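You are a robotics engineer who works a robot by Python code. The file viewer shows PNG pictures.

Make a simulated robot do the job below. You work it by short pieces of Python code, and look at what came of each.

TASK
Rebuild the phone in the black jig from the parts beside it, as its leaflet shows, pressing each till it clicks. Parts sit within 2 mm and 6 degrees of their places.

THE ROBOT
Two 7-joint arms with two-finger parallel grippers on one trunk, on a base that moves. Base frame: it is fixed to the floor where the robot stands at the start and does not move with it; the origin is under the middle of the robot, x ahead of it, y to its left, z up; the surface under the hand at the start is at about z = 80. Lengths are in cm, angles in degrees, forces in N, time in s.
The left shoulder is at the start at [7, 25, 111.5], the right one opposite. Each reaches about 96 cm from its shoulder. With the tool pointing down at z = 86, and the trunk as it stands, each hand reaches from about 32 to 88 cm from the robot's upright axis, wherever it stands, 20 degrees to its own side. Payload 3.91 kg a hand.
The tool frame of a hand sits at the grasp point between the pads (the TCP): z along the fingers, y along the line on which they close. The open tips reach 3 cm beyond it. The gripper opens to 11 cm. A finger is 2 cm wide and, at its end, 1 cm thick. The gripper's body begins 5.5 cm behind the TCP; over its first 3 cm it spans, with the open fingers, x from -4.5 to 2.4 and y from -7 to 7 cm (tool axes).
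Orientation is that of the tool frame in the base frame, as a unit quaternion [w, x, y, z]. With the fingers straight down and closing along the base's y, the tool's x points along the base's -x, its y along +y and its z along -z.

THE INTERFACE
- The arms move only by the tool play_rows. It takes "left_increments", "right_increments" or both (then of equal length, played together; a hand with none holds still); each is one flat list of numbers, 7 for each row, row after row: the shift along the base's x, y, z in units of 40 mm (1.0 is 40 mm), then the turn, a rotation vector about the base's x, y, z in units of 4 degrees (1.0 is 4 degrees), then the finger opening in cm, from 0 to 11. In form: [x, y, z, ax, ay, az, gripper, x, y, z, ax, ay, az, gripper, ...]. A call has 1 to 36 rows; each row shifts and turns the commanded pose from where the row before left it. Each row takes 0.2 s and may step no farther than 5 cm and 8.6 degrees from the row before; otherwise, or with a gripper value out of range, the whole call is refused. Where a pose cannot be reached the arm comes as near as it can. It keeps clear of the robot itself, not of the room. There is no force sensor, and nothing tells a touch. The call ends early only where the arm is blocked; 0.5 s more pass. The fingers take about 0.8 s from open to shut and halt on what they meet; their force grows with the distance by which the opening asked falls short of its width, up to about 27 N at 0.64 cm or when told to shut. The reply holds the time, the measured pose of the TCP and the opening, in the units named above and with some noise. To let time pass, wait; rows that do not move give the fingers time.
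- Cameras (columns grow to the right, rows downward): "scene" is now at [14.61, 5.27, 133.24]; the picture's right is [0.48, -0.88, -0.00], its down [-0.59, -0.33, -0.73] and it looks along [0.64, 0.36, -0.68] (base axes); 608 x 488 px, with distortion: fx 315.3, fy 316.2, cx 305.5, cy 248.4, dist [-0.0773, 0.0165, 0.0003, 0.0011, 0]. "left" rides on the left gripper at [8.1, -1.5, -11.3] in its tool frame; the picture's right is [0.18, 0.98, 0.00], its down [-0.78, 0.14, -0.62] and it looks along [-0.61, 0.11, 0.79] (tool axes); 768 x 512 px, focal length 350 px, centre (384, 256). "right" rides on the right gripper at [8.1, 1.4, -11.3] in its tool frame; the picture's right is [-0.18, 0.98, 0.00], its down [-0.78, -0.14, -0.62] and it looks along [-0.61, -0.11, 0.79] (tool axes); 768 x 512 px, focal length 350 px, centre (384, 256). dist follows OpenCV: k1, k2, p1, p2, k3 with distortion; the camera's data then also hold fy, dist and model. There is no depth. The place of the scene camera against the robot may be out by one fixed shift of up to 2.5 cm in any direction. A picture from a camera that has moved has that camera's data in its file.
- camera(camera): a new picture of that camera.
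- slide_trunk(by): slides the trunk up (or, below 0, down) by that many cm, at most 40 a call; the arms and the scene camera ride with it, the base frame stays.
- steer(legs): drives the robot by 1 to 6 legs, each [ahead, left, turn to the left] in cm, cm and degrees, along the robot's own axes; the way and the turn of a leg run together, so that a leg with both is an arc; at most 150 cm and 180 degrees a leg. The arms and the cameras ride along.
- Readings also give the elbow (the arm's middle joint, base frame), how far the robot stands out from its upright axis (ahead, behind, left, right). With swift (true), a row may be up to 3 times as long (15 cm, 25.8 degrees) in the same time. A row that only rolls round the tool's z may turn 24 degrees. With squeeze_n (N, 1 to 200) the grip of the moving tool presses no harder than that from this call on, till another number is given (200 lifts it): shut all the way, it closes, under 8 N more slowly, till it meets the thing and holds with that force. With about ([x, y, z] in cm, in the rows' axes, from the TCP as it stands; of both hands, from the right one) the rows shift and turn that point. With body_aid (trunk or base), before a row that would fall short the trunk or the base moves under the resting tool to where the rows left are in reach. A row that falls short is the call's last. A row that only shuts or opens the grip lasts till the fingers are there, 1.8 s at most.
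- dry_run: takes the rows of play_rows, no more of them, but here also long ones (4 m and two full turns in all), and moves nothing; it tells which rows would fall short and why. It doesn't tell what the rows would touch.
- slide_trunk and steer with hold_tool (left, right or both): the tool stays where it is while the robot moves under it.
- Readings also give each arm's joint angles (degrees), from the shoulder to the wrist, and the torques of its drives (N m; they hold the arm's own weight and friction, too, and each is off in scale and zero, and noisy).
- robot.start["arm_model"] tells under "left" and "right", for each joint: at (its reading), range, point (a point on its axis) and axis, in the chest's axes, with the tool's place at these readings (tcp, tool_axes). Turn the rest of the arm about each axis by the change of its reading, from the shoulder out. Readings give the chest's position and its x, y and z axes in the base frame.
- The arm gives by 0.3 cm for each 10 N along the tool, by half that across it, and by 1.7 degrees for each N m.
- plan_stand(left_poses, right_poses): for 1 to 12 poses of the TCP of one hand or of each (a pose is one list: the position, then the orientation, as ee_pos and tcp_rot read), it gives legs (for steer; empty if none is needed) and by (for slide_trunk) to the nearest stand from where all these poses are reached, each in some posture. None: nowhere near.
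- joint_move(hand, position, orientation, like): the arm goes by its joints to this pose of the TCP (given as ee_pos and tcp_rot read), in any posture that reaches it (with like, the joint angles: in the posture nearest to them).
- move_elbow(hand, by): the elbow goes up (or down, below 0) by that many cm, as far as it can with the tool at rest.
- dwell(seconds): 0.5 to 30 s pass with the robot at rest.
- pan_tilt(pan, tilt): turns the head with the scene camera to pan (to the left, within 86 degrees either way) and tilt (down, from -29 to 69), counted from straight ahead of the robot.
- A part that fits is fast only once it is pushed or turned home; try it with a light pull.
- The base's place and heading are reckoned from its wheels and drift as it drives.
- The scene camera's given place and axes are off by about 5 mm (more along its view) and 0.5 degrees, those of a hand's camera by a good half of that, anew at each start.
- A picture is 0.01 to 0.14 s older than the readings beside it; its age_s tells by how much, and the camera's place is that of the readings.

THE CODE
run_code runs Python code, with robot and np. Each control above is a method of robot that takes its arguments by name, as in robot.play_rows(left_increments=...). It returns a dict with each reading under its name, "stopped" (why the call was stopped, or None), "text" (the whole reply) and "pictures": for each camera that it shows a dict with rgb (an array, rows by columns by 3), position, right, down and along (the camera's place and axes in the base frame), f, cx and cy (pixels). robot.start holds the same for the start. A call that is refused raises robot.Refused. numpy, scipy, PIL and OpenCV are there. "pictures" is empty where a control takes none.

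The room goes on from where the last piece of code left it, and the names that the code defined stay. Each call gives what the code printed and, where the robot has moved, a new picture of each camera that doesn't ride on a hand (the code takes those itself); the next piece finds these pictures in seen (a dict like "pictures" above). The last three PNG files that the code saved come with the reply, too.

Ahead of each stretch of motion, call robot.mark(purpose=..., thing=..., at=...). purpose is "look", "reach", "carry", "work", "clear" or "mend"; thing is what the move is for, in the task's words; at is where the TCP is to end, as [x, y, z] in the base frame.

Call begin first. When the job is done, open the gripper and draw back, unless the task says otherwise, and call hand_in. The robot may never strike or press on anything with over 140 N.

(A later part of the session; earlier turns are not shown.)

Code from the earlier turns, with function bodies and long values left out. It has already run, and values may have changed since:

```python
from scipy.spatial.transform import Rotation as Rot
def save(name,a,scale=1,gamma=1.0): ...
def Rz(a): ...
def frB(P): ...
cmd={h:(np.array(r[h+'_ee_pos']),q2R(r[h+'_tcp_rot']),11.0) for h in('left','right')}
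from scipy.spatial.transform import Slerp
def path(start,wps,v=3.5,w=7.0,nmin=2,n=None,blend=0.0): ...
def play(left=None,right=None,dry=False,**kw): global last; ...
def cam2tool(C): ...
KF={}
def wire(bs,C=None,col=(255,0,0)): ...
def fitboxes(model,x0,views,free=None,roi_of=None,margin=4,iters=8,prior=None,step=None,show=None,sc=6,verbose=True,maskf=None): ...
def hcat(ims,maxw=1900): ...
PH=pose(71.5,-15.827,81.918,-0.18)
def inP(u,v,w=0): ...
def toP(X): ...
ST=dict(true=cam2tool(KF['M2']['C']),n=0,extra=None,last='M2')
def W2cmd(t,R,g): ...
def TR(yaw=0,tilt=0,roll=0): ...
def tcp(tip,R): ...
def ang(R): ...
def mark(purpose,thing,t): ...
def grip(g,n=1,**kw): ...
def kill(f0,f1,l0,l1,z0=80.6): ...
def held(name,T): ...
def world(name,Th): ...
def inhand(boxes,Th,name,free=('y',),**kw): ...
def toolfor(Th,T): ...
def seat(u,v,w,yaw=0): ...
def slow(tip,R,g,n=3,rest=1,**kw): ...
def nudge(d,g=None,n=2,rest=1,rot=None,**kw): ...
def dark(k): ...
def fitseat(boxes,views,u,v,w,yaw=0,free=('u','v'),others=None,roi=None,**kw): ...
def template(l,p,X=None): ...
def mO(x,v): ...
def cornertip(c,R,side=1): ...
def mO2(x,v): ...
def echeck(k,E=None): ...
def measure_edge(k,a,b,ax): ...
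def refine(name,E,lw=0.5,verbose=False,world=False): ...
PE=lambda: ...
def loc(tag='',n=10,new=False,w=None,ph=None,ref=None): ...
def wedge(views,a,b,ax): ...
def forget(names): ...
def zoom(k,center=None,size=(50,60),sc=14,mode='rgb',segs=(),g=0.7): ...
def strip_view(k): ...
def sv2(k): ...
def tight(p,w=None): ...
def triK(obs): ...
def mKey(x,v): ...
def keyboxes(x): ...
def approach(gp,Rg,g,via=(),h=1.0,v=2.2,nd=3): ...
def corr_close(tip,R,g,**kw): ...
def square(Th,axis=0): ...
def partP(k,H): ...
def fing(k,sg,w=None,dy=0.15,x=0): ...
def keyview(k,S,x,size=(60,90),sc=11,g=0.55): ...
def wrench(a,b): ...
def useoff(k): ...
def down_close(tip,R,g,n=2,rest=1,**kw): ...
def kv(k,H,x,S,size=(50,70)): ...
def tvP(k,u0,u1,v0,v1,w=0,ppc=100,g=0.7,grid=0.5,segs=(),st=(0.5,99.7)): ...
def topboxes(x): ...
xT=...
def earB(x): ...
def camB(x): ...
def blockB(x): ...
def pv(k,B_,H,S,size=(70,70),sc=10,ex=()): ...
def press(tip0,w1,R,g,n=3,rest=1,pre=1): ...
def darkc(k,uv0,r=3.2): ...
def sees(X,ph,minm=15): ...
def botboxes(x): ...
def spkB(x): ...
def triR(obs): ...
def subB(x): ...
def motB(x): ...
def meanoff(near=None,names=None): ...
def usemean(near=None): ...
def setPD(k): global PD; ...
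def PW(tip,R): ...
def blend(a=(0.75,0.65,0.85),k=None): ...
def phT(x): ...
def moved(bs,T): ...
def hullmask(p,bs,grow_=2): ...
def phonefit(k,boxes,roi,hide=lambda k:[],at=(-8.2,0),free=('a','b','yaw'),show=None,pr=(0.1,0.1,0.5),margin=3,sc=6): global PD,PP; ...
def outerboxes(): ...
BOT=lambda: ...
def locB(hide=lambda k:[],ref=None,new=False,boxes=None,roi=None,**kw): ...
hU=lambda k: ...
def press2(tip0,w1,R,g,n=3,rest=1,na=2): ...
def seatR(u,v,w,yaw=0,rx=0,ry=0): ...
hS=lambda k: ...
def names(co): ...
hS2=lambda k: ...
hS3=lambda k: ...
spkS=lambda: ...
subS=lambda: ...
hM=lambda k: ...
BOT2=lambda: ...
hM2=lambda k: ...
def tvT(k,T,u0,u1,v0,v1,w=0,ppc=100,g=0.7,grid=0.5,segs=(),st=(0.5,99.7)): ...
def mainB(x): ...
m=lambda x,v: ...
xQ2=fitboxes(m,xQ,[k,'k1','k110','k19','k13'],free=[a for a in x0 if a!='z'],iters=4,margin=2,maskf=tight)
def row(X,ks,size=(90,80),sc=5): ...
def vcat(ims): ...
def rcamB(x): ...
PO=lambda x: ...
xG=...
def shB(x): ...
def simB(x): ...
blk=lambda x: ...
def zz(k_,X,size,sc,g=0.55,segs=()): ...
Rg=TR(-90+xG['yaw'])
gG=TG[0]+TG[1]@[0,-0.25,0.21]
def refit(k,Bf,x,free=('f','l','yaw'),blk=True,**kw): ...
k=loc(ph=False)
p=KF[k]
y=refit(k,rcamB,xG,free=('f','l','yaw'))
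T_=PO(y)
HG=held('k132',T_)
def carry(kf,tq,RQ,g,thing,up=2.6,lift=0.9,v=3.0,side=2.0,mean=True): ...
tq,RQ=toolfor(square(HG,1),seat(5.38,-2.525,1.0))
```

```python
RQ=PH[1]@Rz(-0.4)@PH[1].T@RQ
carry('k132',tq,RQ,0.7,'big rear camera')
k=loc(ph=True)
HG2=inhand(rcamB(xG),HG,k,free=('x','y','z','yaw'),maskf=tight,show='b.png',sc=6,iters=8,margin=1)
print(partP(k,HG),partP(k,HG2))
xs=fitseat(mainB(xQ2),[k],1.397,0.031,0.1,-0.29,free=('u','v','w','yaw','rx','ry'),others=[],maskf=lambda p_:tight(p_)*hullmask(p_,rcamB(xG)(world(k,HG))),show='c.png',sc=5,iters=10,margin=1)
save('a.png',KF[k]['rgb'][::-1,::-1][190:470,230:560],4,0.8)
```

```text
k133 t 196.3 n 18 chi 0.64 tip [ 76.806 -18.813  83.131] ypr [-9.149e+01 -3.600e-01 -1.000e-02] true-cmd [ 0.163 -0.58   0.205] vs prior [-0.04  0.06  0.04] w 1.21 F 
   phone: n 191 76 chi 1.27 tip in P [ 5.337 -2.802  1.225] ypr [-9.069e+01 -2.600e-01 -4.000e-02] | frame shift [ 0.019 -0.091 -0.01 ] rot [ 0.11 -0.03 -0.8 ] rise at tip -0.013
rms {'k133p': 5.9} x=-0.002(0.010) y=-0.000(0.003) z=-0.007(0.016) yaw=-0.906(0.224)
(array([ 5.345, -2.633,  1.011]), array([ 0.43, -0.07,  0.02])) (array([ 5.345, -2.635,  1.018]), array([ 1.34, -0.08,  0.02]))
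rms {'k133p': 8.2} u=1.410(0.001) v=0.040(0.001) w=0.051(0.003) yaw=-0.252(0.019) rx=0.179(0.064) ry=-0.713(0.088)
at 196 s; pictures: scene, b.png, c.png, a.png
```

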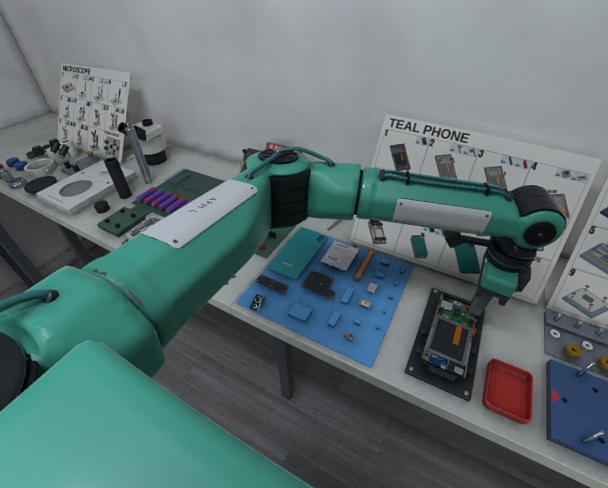

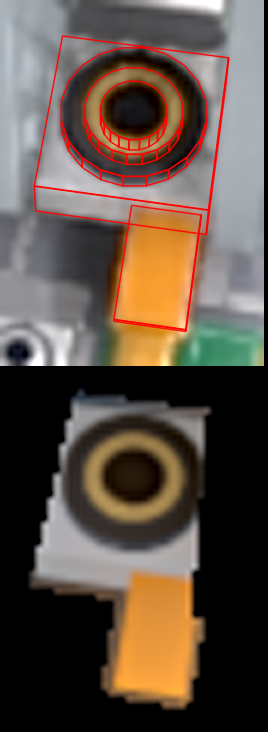

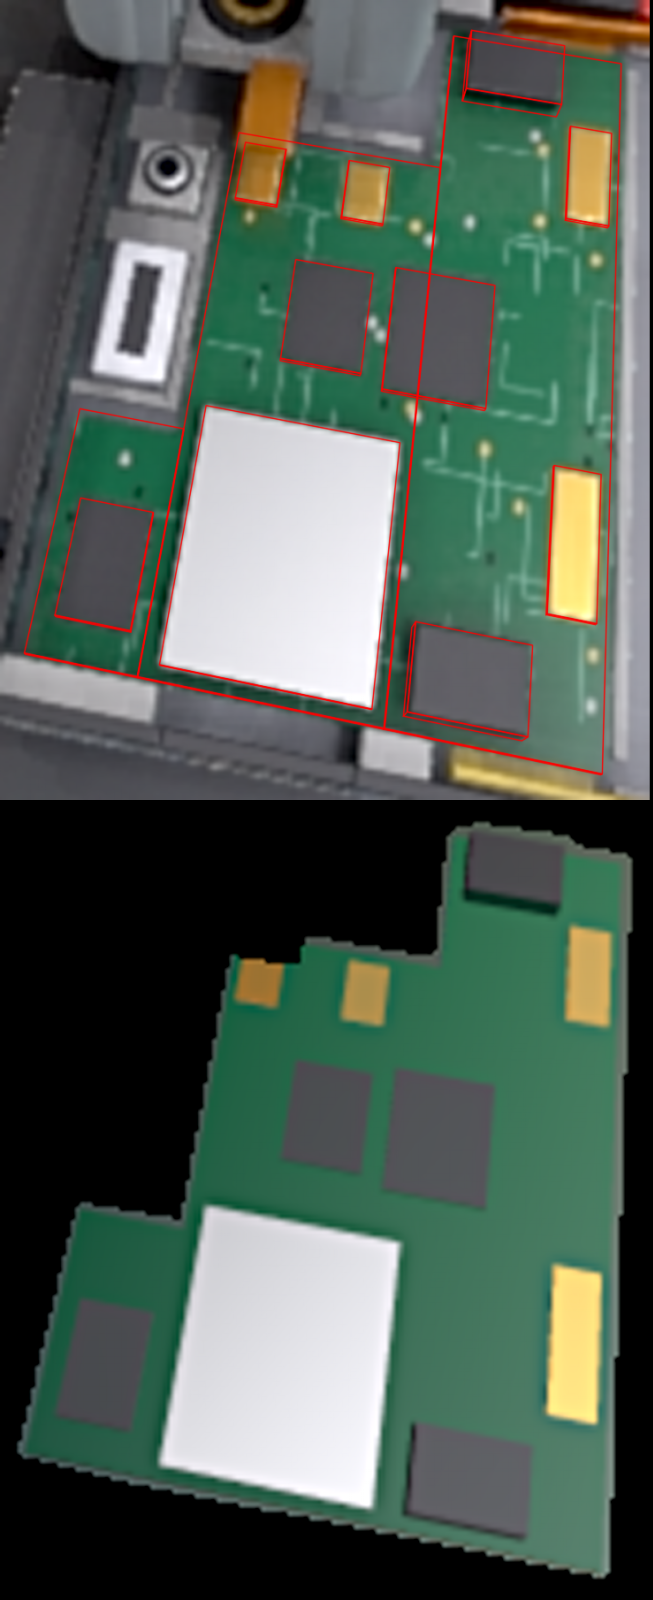

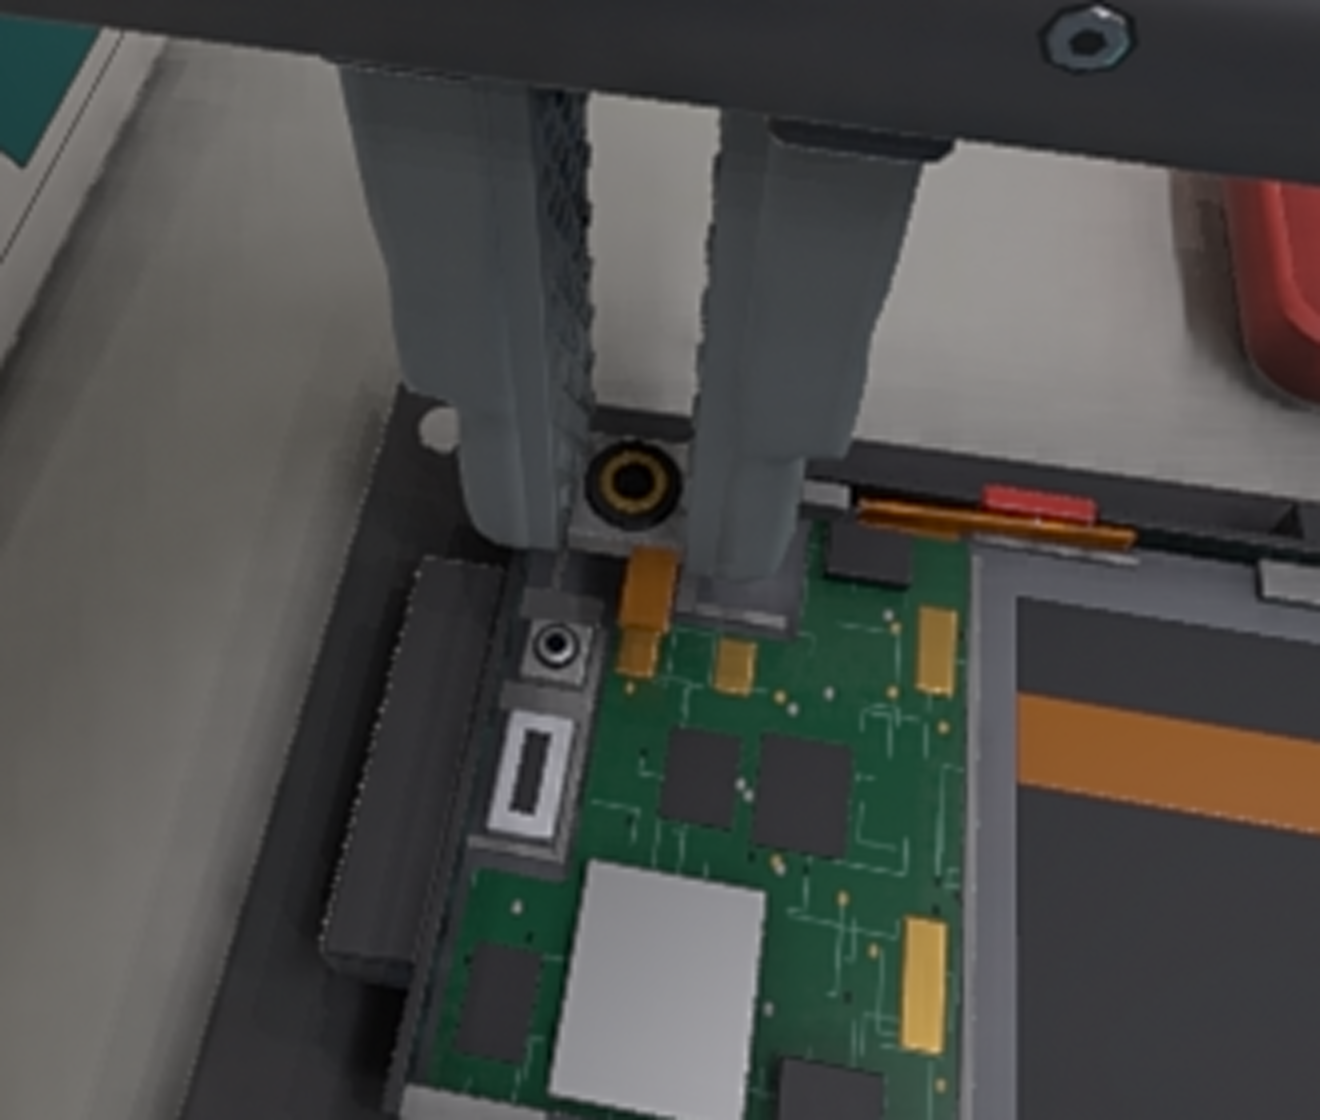

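```python
x0=dict(xQ2);x0.update(u=1.40,v=0.03,w=0.085,yaw=0)
fr=['u','v','w','L1','L2','L3','v2','v3','g0','g1','gv0','gv1','gh','k0','k1','kv0','kv1','kh','jv0','jv1','a0','a1','av0','av1','ah','b0','b1','bv0','bv1','c0','c1','cv0','cv1','d0','d1','dv0','dv1','dh','e0','e1','ev0','ev1','m0','m1','mv0','mv1','n0','n1']
fr=[a for a in fr if a not in('u','v')]
mk133=tight(KF['k133p'])*hullmask(KF['k133p'],rcamB(xG)(world('k133p',HG)))
xM2=fitboxes(lambda x,v:mainB(x)(seat(x['u'],x['v'],x['w'],x['yaw'])),x0,['k128p','k129p','k133p'],free=fr,maskf=lambda p_:mk133 if p_ is KF['k133p'] else tight(p_),iters=8,margin=1,show='a.png',sc=4,verbose=False)
u0,v0,w0=xM2['u'],xM2['v'],xM2['w'];X_=xM2
print('w',round(w0,3),'board top',round(w0+X_['H'],3),'cage top',round(w0+X_['H']+X_['gh'],3),'blocks',round(w0+X_['H']+X_['kh'],3),'chips',round(w0+X_['H']+X_['ah'],3),'conn',round(w0+X_['H']+X_['dh'],3))
for n_,a,b,c_,d in(('cage','g0','g1','gv0','gv1'),('blkL','k0','k1','kv0','kv1'),('blkR','k0','k1','jv0','jv1'),('chipA','a0','a1','av0','av1'),('chipB','b0','b1','bv0','bv1'),('connL','d0','d1','dv0','dv1'),('connR','e0','e1','ev0','ev1'),('camS','m0','m1','mv0','mv1'),('camB','n0','n1','mv0','mv1')):
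    print(n_,'u %.3f %.3f (%.3f) v %.3f %.3f (%.3f)'%(u0+X_[a],u0+X_[b],u0+(X_[a]+X_[b])/2,v0+X_[c_],v0+X_[d],v0+(X_[c_]+X_[d])/2))
print(xT)
save('b.png',tvP('k133p',2.5,7,-4,1.5,0.12,200,segs=wire(topboxes(xT),KF['k133p']['C'],(255,255,0))))
```

```text
w 0.032 board top 0.102 cage top 0.405 blocks 0.449 chips 0.233 conn 0.241
cage u 3.360 5.163 (4.262) v 1.089 3.186 (2.138)
blkL u 2.086 3.085 (2.585) v 2.508 3.180 (2.844)
blkR u 2.086 3.085 (2.585) v -3.321 -2.489 (-2.905)
chipA u 2.574 3.548 (3.061) v -0.582 0.586 (0.002)
chipB u 3.757 4.543 (4.150) v -0.482 0.478 (-0.002)
connL u 1.527 1.921 (1.724) v 1.028 2.206 (1.617)
connR u 1.510 1.914 (1.712) v -2.360 -1.369 (-1.864)
camS u 3.718 4.152 (3.935) v -1.564 -0.949 (-1.257)
camB u 4.808 5.236 (5.022) v -1.564 -0.949 (-1.257)
{'uw': 6.469348328724744, 'h': 0.10798679160587073, 'a0': 0.988140171613524, 'a1': 1.0983082783693128, 'b0': 5.45936275265367, 'b1': 5.56015872277266, 'c0': -0.7096884088189418, 'c1': -0.3692290998357759, 'd0': -1.849057648815344, 'd1': -1.4651274956094156, 'e0': 6.079825231292973, 'e1': 6.178170691346009, 'r0': -3.248634064517764, 'r1': -3.0504400432209264, 'u0': 4.496222897914244, 'u1': 4.712518230931969, 'l0': -2.0001213025786035, 'l1': -1.8566391249955922, 'n': 3.424912140358439, 's0': 4.906159491044971, 's1': 5.129169950091562, 'sv0': -1.4695935663167319, 'sv1': 3.0722486901130965, 't0': 5.906130902951612, 't1': 6.0810267206028135, 'tv0': 1.6278507321944593, 'hs': 0.11972914830625277, 'p0': 5.136402512143159}
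at 196 s; pictures: a.png, b.png
```

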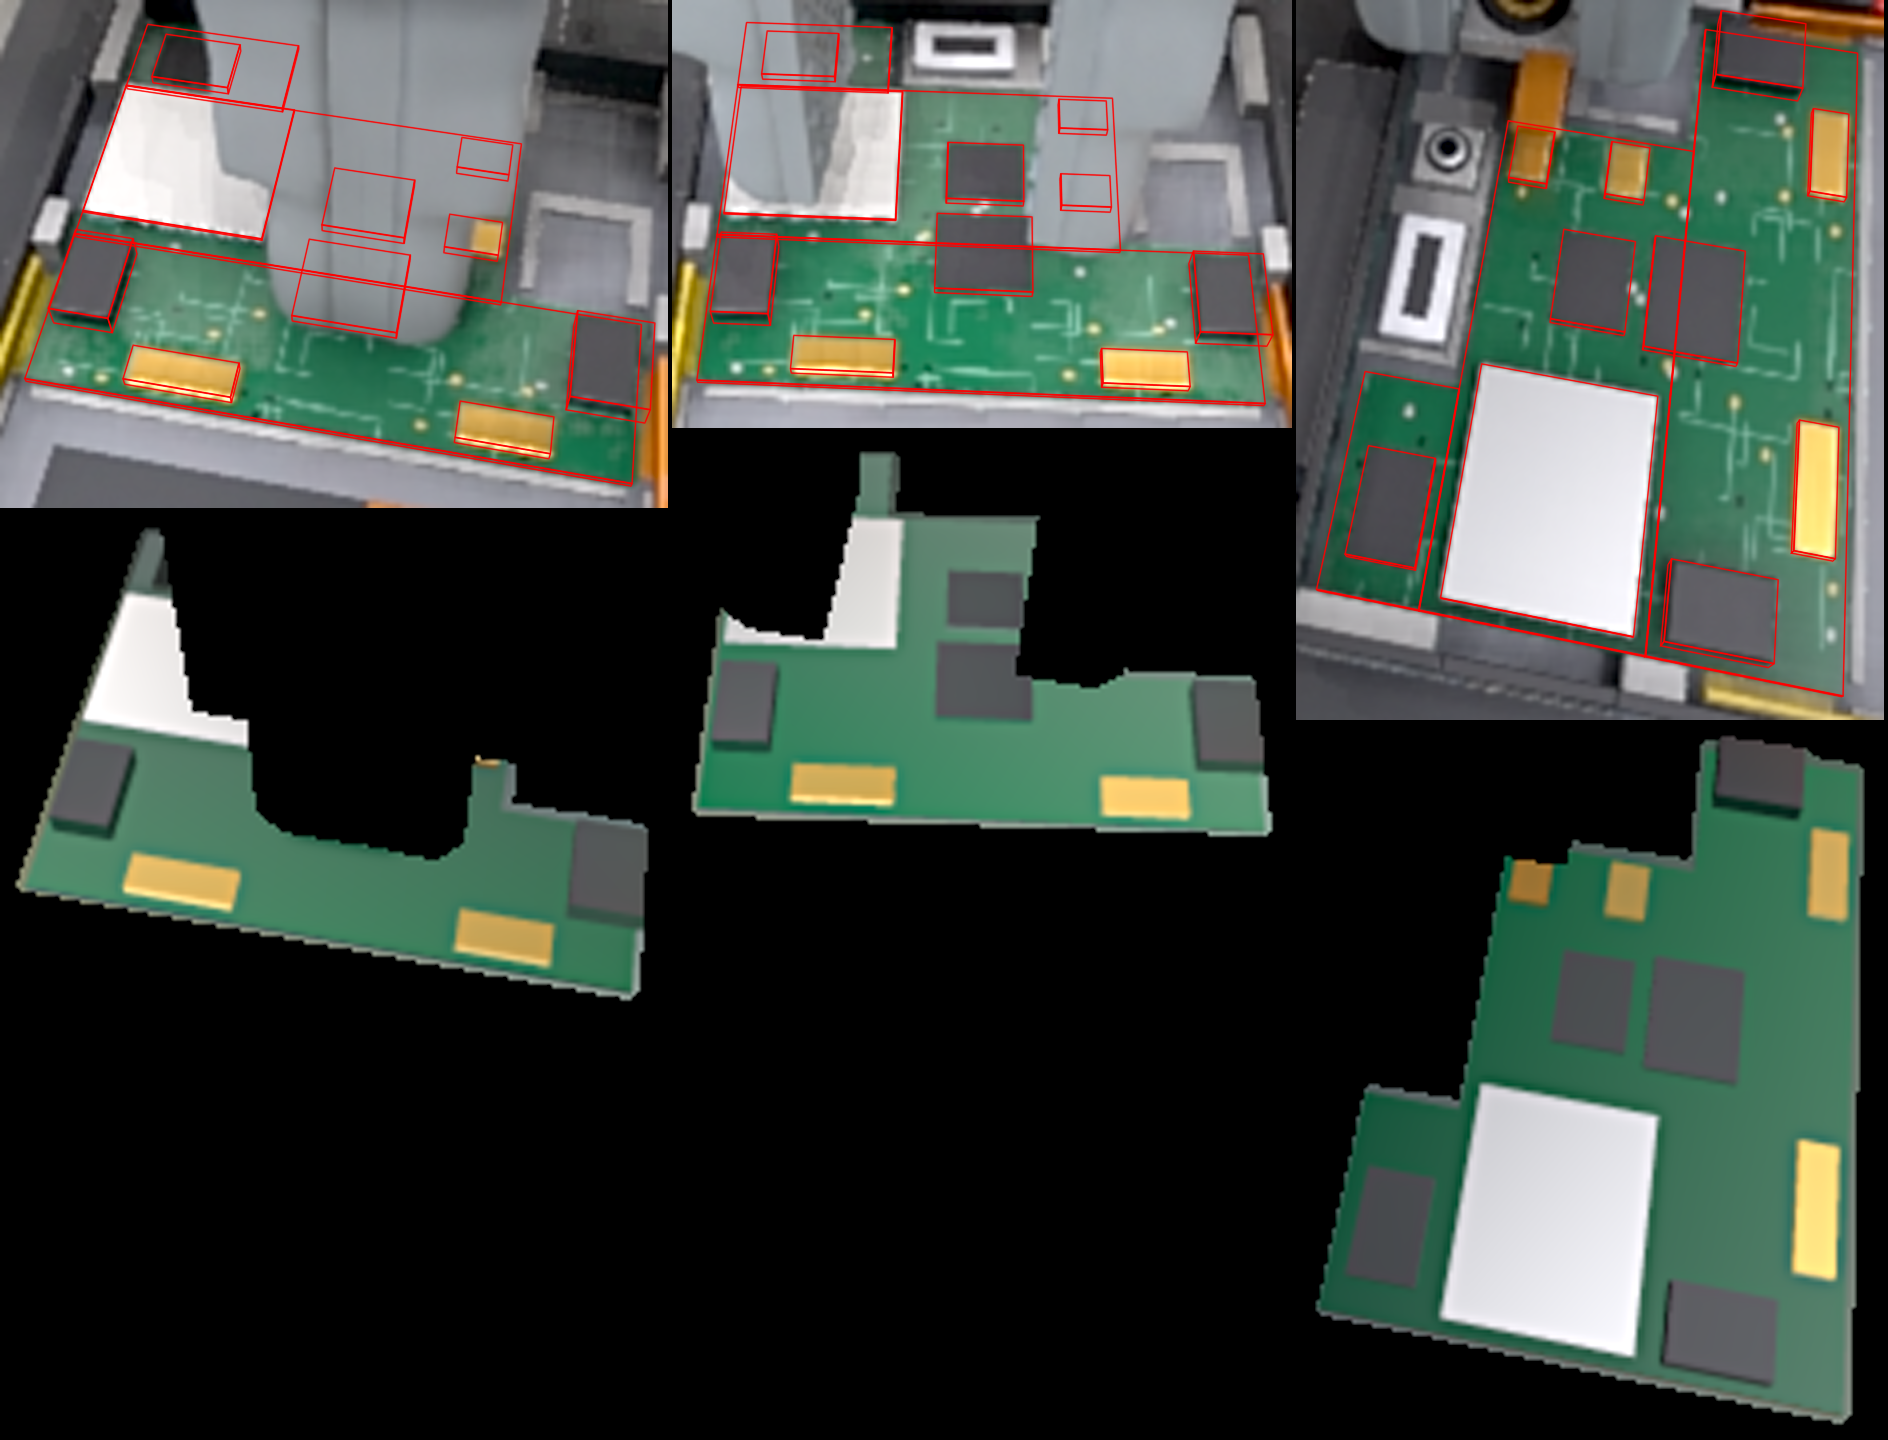

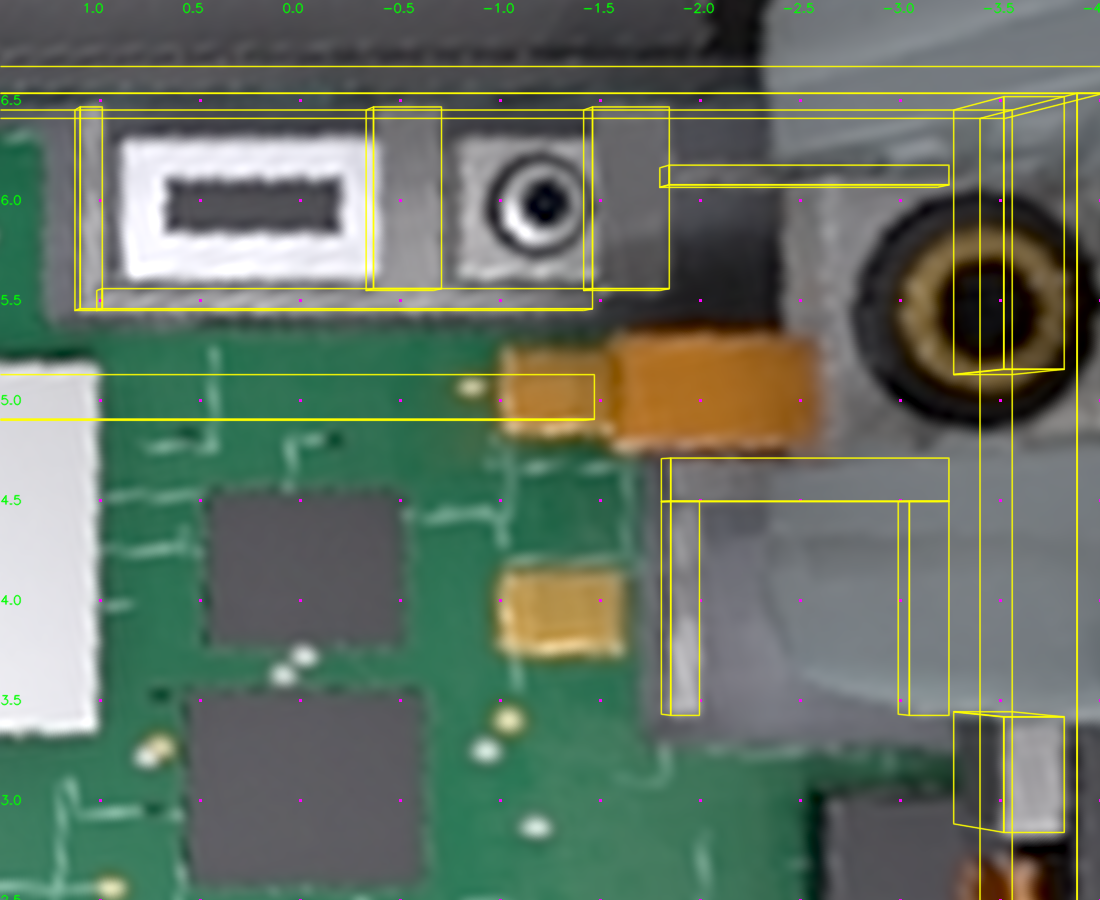

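```python
ims=[]
for w_ in(0.0,0.3,0.6):
    ims.append(vcat([tvP(k_,5.8,8.6,-3,3,w_,90,g=0.5,st=(1,90)) for k_ in('k127p','k133p')]))
save('a.png',hcat(ims))
```

```text
at 196 s; pictures: a.png
```

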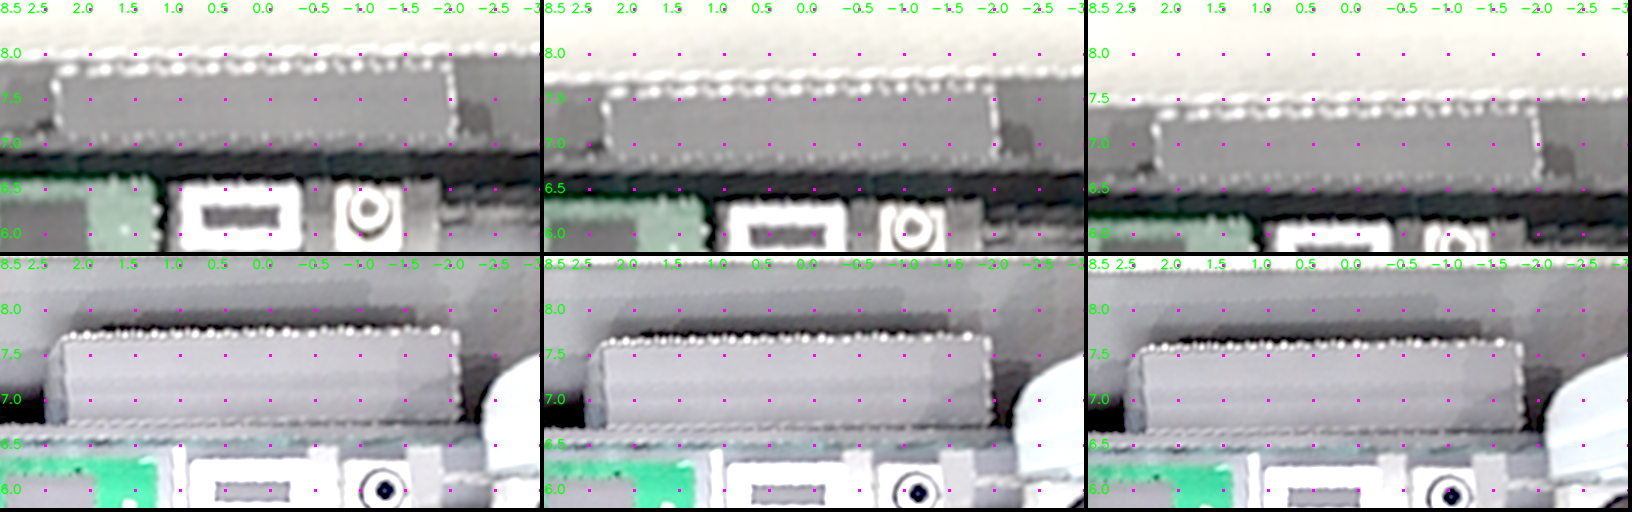

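```python
HGs=square(HG,1)
tq,RQ=toolfor(HGs,seat(5.367,-2.525,0.44));RQ=PH[1]@Rz(-0.4)@PH[1].T@RQ
blend();slow(tq,RQ,0.7,n=3,rest=1)
k=loc(ph=True,ref='k133');print(partP(k,HGs),fing(k,1,dy=0.5),fing(k,-1,dy=0.5))
HG2=inhand(rcamB(xG),HG,k,free=('x','y','z','yaw'),maskf=tight,iters=8,margin=1)
SG=seat(5.367,-2.525,0.0)
save('a.png',pv(k,rcamB(xG),HGs,SG,size=(100,100),sc=9,ex=topboxes(xT)))
```

```text
k134 t 197.2 n 17 chi 1.21 tip [ 76.903 -18.603  82.515] ypr [-91.43  -0.46  -0.  ] true-cmd [ 0.242 -0.436  0.159] vs prior [-0.12  0.02 -0.  ] w 1.21 F [ 0.1 -0.1 -0.7]
   phone: n 176 82 chi 1.09 tip in P [ 5.428 -2.59   0.621] ypr [-9.07e+01 -3.00e-01 -7.00e-02] | frame shift [ 0.018 -0.098 -0.024] rot [ 0.16 -0.07 -0.74] rise at tip -0.024
(array([ 5.43 , -2.422,  0.407]), array([-0.51,  0.07,  0.06])) [ 6.533 -2.6    0.62 ] [ 4.324 -2.58   0.623]
rms {'k134p': 6.0} x=0.006(0.010) y=-0.002(0.003) z=-0.024(0.017) yaw=-0.925(0.215)
at 197 s; pictures: scene, a.png
```

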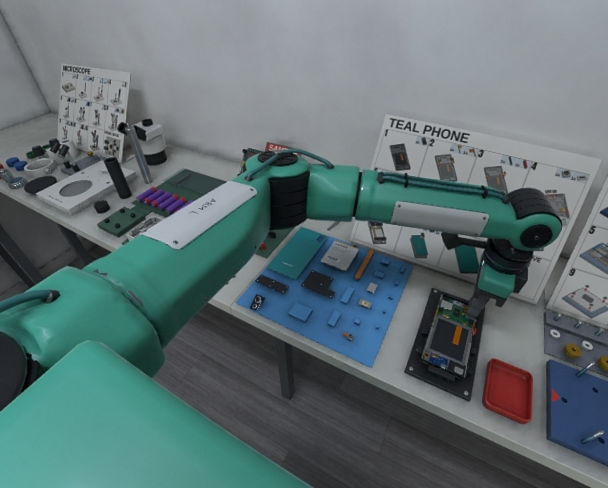

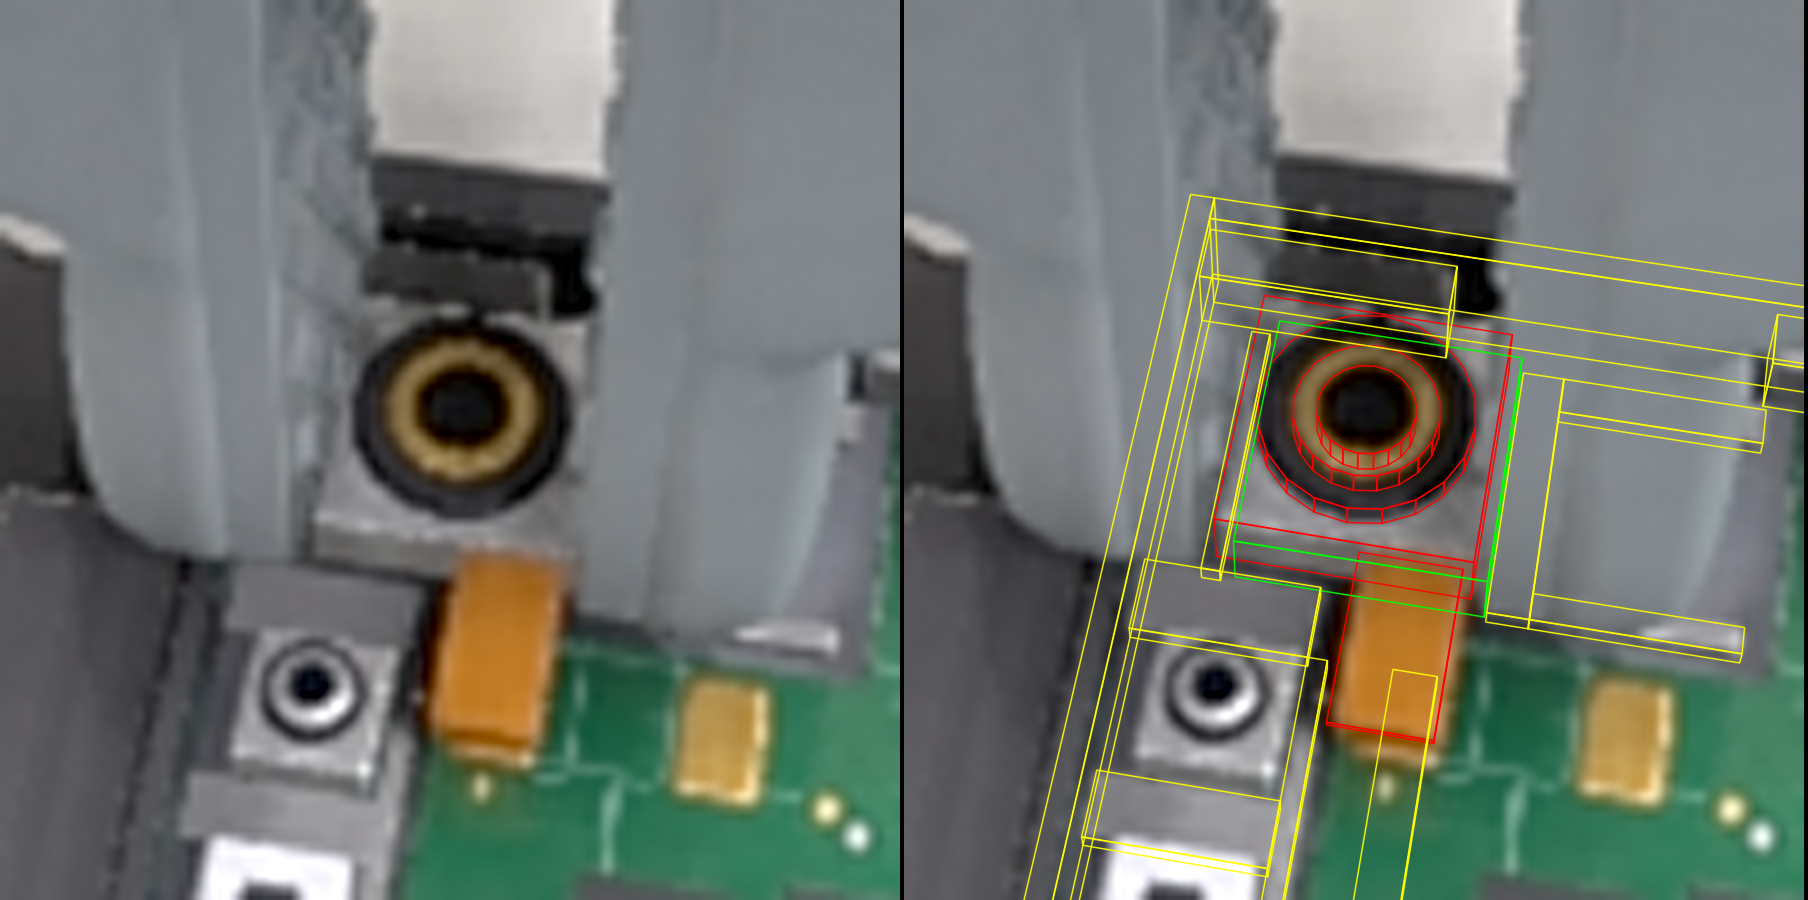

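```python
nudge([-0.06,-0.11,0.005],n=2,rest=1)
k=loc(ph=True,ref='k133');print(partP(k,HGs),fing(k,1,dy=0.5),fing(k,-1,dy=0.5))
```

```text
k135 t 197.9 n 16 chi 0.70 tip [ 76.776 -18.765  82.539] ypr [-9.147e+01 -4.000e-01  5.000e-02] true-cmd [ 0.172 -0.484  0.178] vs prior [-0.06  0.05 -0.02] w 1.21 F [ 0.3 -0.4 -0.2]
   phone: n 161 79 chi 1.09 tip in P [ 5.306 -2.758  0.636] ypr [-9.074e+01 -2.600e-01 -5.000e-02] | frame shift [ 0.015 -0.094 -0.017] rot [ 0.14 -0.1  -0.73] rise at tip -0.015
(array([ 5.308, -2.59 ,  0.422]), array([-0.56,  0.05,  0.02])) [ 6.411 -2.769  0.635] [ 4.201 -2.747  0.637]
at 198 s; pictures: scene
```

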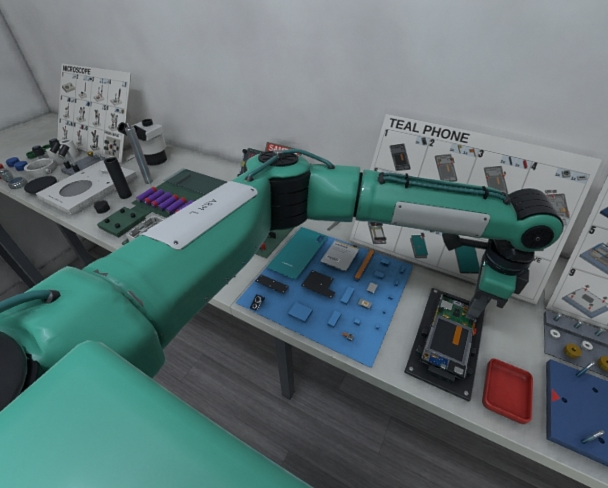

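```python
nudge([0.05,0.055,-0.015],n=1,rest=1)
k=loc(ph=True,ref='k133');print(partP(k,HGs),fing(k,1,dy=0.5),fing(k,-1,dy=0.5))
```

```text
k136 t 198.4 n 17 chi 1.08 tip [ 76.782 -18.751  82.535] ypr [-9.146e+01 -4.200e-01  4.000e-02] true-cmd [ 0.129 -0.526  0.188] vs prior [-0.07  0.05 -0.02] w 1.21 F [ 0.2 -0.1 -0.1]
   phone: n 174 79 chi 0.99 tip in P [ 5.315 -2.738  0.637] ypr [-9.07e+01 -3.00e-01 -4.00e-02] | frame shift [ 0.014 -0.098 -0.022] rot [ 0.12 -0.08 -0.76] rise at tip -0.020
(array([ 5.316, -2.569,  0.423]), array([-0.52,  0.04,  0.06])) [ 6.419 -2.748  0.636] [ 4.21  -2.728  0.637]
at 198 s; pictures: scene
```

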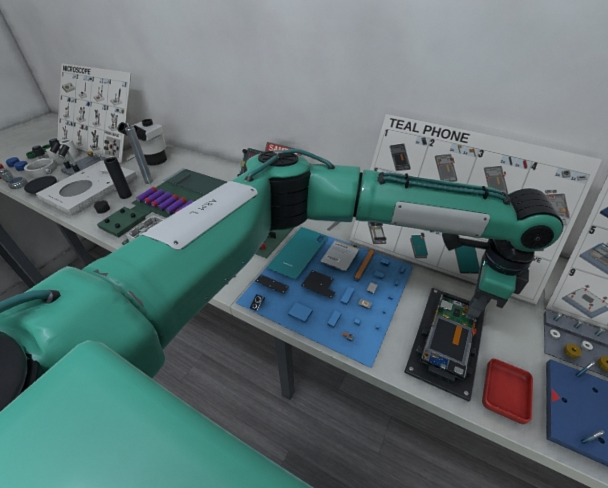

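```python
def release(g,d=(0,0,0),up=(0,0,0.55),thing='',n=2):
    c=cmd['left'];p_=c[0]+frB(np.array(d,float));t,R=ST['true']
    mark('clear',thing,cam2tool(KF[ST['last'].rstrip('p')]['C'])[0]+np.array(up))
    return play([(p_,c[1],g)]*2+path((p_,c[1],g),[(p_+frB(np.array(up,float)),c[1],g)],n=n),squeeze_n=200)
release(1.65,d=(0.02,0.01,0),up=(0,0.1,0.5),thing='big rear camera')
k=loc(ph=True,ref='k133')
xs=fitseat(rcamB(xG),[k],5.36,-2.54,0.1,0,free=('u','v','w','yaw'),others=[],maskf=tight,show='b.png',sc=8,iters=10,margin=1)
xs=fitseat(rcamB(xG),[k],5.36,-2.54,0.1,0,free=('u','v','yaw'),others=[],maskf=tight,iters=10,margin=1)
save('a.png',zoom(k,center=SG[0],size=(100,100),sc=9))
```

```text
k137 t 199.9 n 21 chi 1.05 tip [ 76.815 -18.592  83.   ] ypr [-9.1e+01 -4.6e-01 -1.0e-02] true-cmd [ 0.144 -0.48   0.154] vs prior [-0.01  0.04  0.02] w 1.65 F [ 0.3 -0.5 -0.8]
   phone: n 172 79 chi 1.07 tip in P [ 5.342 -2.582  1.1  ] ypr [-9.021e+01 -3.700e-01 -4.000e-02] | frame shift [ 0.017 -0.092 -0.017] rot [ 0.09 -0.03 -0.79] rise at tip -0.018
rms {'k137p': 6.4} u=5.398(0.002) v=-2.529(0.007) w=0.123(0.013) yaw=-4.619(0.258)
rms {'k137p': 6.4} u=5.400(0.002) v=-2.541(0.002) yaw=-4.544(0.259)
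at 200 s; pictures: scene, b.png, a.png
```

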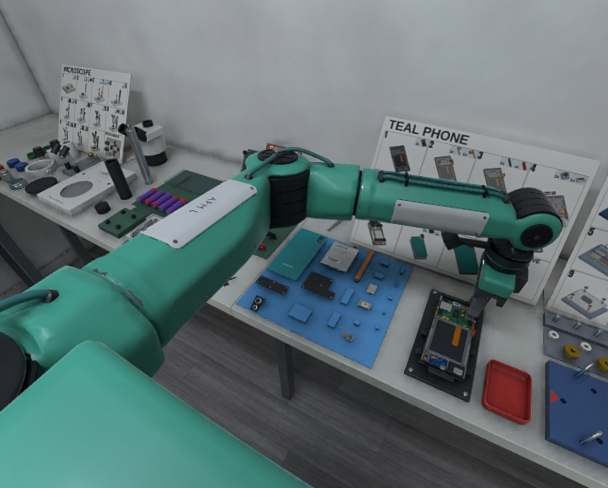

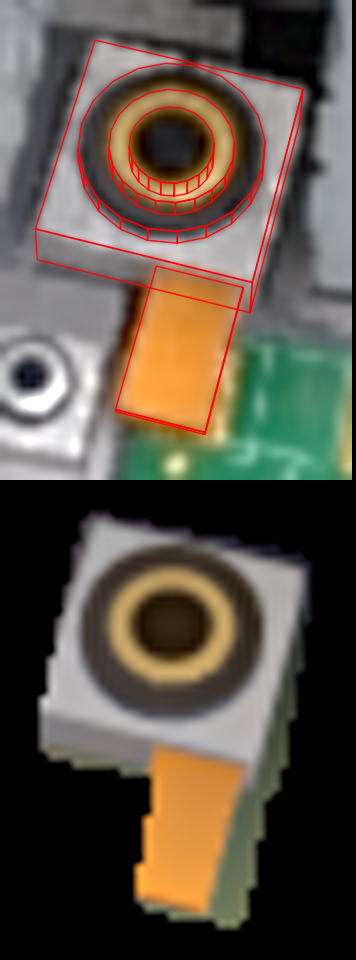

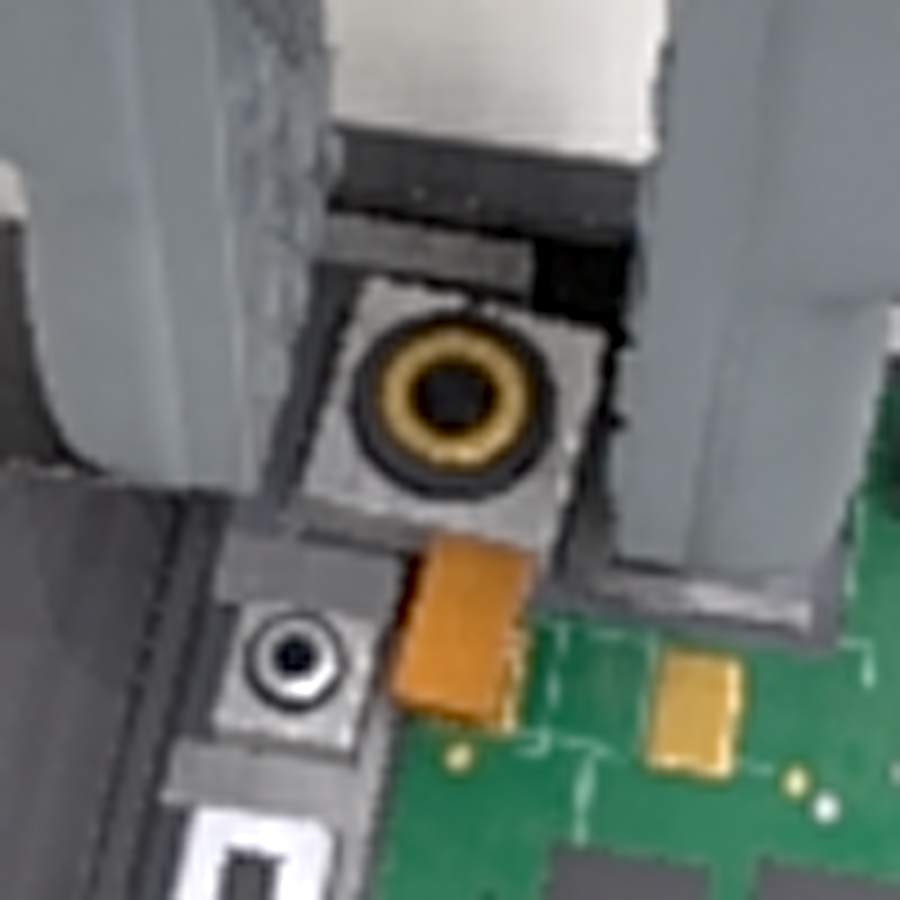

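```python
def twistpress(c0,c1,off,yaw0,dyaw,wtop,w1,g,light=0.15,na=2,above=0.25):
    """c0: the part's centre now (u,v), c1: where it belongs, off: the fingertips' middle from the part's centre"""
    R0=PH[1]@TR(yaw0);R1=PH[1]@TR(yaw0+dyaw);o0=np.array([*off,0.]);o1=Rz(dyaw)@o0
    f=lambda c,o,w,R:W2cmd(tcp(inP(c[0]+o[0],c[1]+o[1],w),R),R,g)
    A=f(c0,o0,wtop+above,R0);B_=f(c0,o0,wtop-light,R0);C_=f(c1,o1,wtop-light-0.03,R1);D_=f(c1,o1,w1,R1)
    return play([(a,b,float(g)) for a,b,_ in path(cmd['left'],[A],n=na)]+path(A,[B_],n=2)+path(B_,[C_],n=2)+path(C_,[D_],n=2)+[D_])
mark('work','big rear camera',tcp(inP(5.37,-2.48,0.55),PH[1]@TR(-88)))
blend()
twistpress((5.40,-2.535),(5.375,-2.53),(-0.02,0.03),-92,4.8,0.665,0.08,0.2)
k=loc(ph=True,ref='k137');print(fing(k,1),fing(k,-1))
save('a.png',hcat([zoom(k,center=SG[0],size=(100,100),sc=9),zoom(k,center=SG[0],size=(100,100),sc=9,segs=wire(rcamB(xG)(SG),KF[k]['C']))]))
```

```text
k138 t 201.8 n 19 chi 0.68 tip [ 76.87  -18.52   82.429] ypr [-88.35   0.34   0.26] true-cmd [ 0.192 -0.454  0.608] vs prior [-0.05 -0.03  0.03] w 0.0 F [-1.4  1.2  7.1]
   phone: n 175 77 chi 1.05 tip in P [ 5.38  -2.533  0.535] ypr [-87.74   0.49   0.23] | frame shift [ 0.026 -0.085 -0.02 ] rot [ 0.15 -0.02 -0.61] rise at tip -0.024
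[ 5.529 -2.527  0.536] [ 5.23  -2.54   0.535]
at 202 s; pictures: scene, a.png
```

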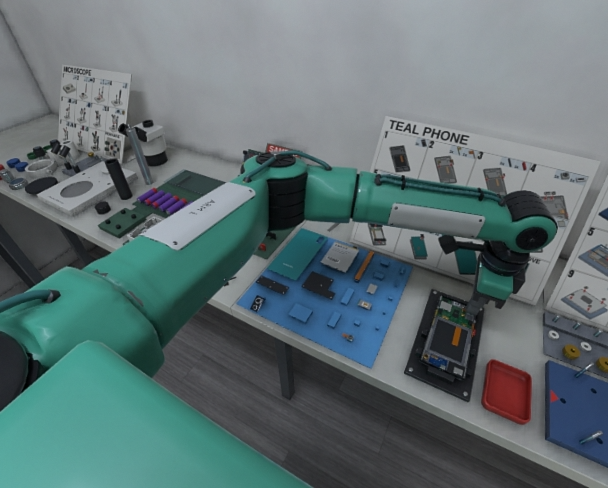

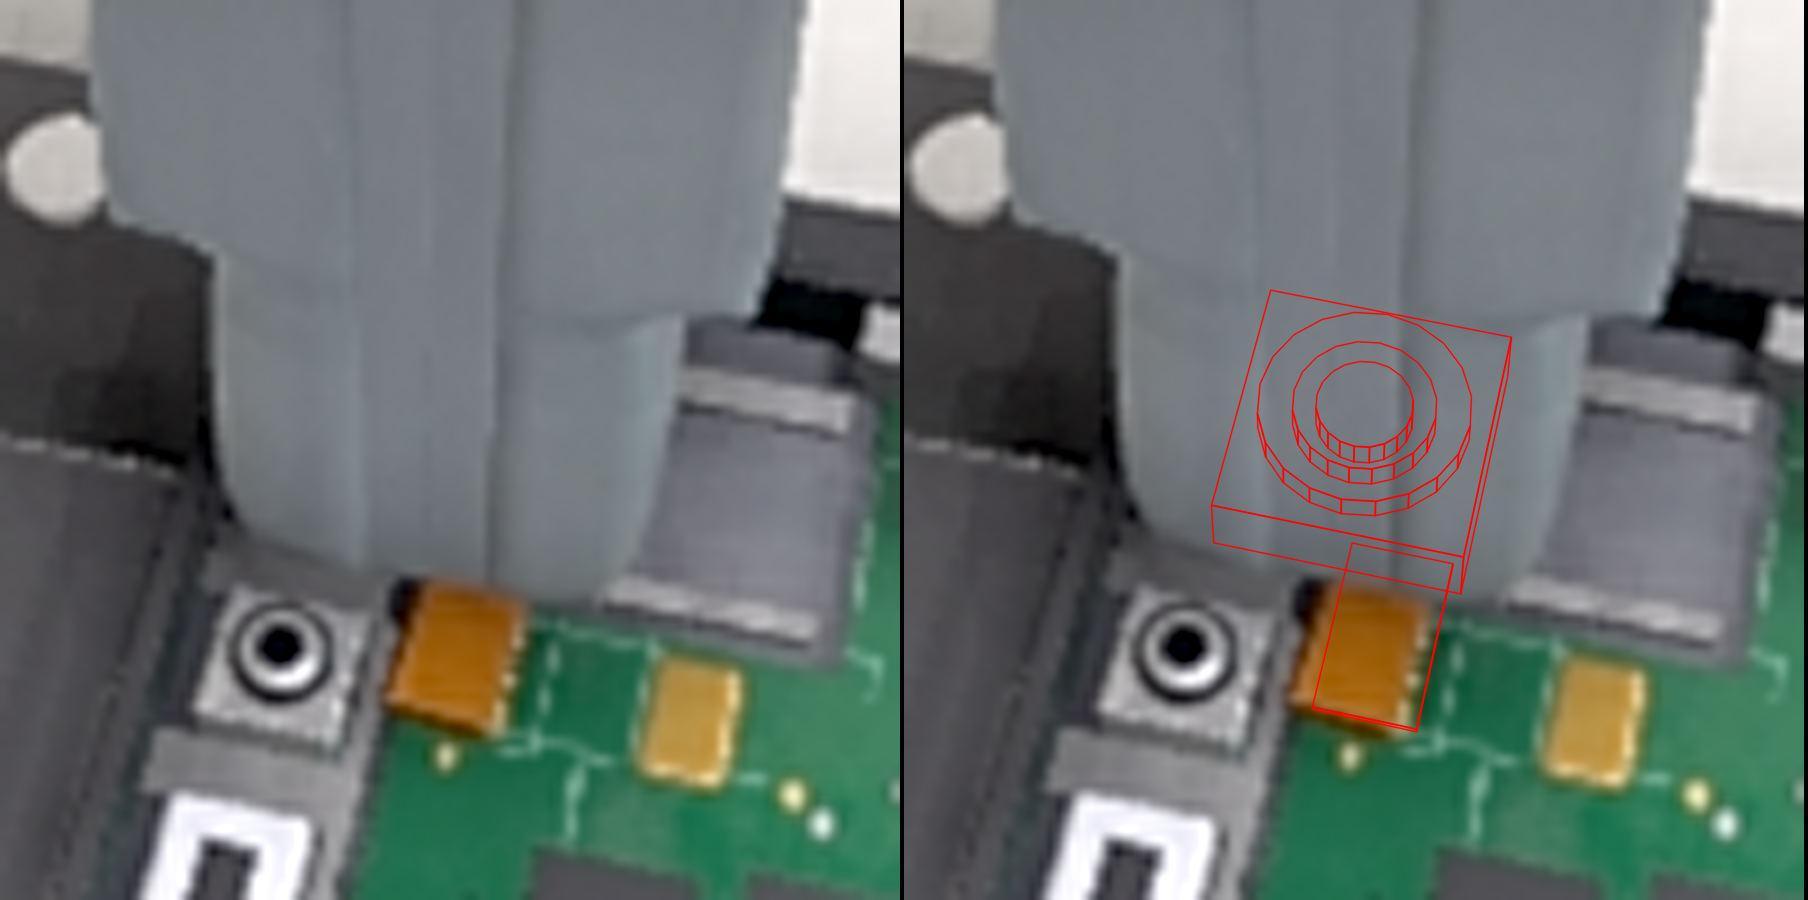

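```python
MBs=lambda: mainB(xM2)(seat(xM2['u'],xM2['v'],xM2['w'],0))
tabB=lambda x:(lambda T:[rcamB(x)(T)[4]])
for kk in('k137p','k138p'):
    xs=fitseat(tabB(xG),[kk],5.40,-2.54,0.11,-4.5,free=('u','v','yaw'),others=[MBs()[10]],maskf=tight,iters=10,margin=3,show=kk+'.png',sc=12)
    T_=seatR(xs['u'],xs['v'],xs['w'],xs['yaw']);print(toP(T_[0]+T_[1]@[-0.335,1.536,0.31]).round(3))
save('a.png',hcat([tvP(kk,4.3,6.6,-3.4,-0.5,0.4,280) for kk in('k137p','k138p')]))
```

```text
rms {'k137p': 11.7} u=5.419(0.022) v=-2.526(0.012) yaw=-3.060(1.005)
[ 5.167 -0.975  0.42 ]
rms {'k138p': 8.1} u=5.345(0.017) v=-2.466(0.019) yaw=-4.063(0.655)
[ 5.12 -0.91  0.42]
at 202 s; pictures: k137p.png, k138p.png, a.png
```

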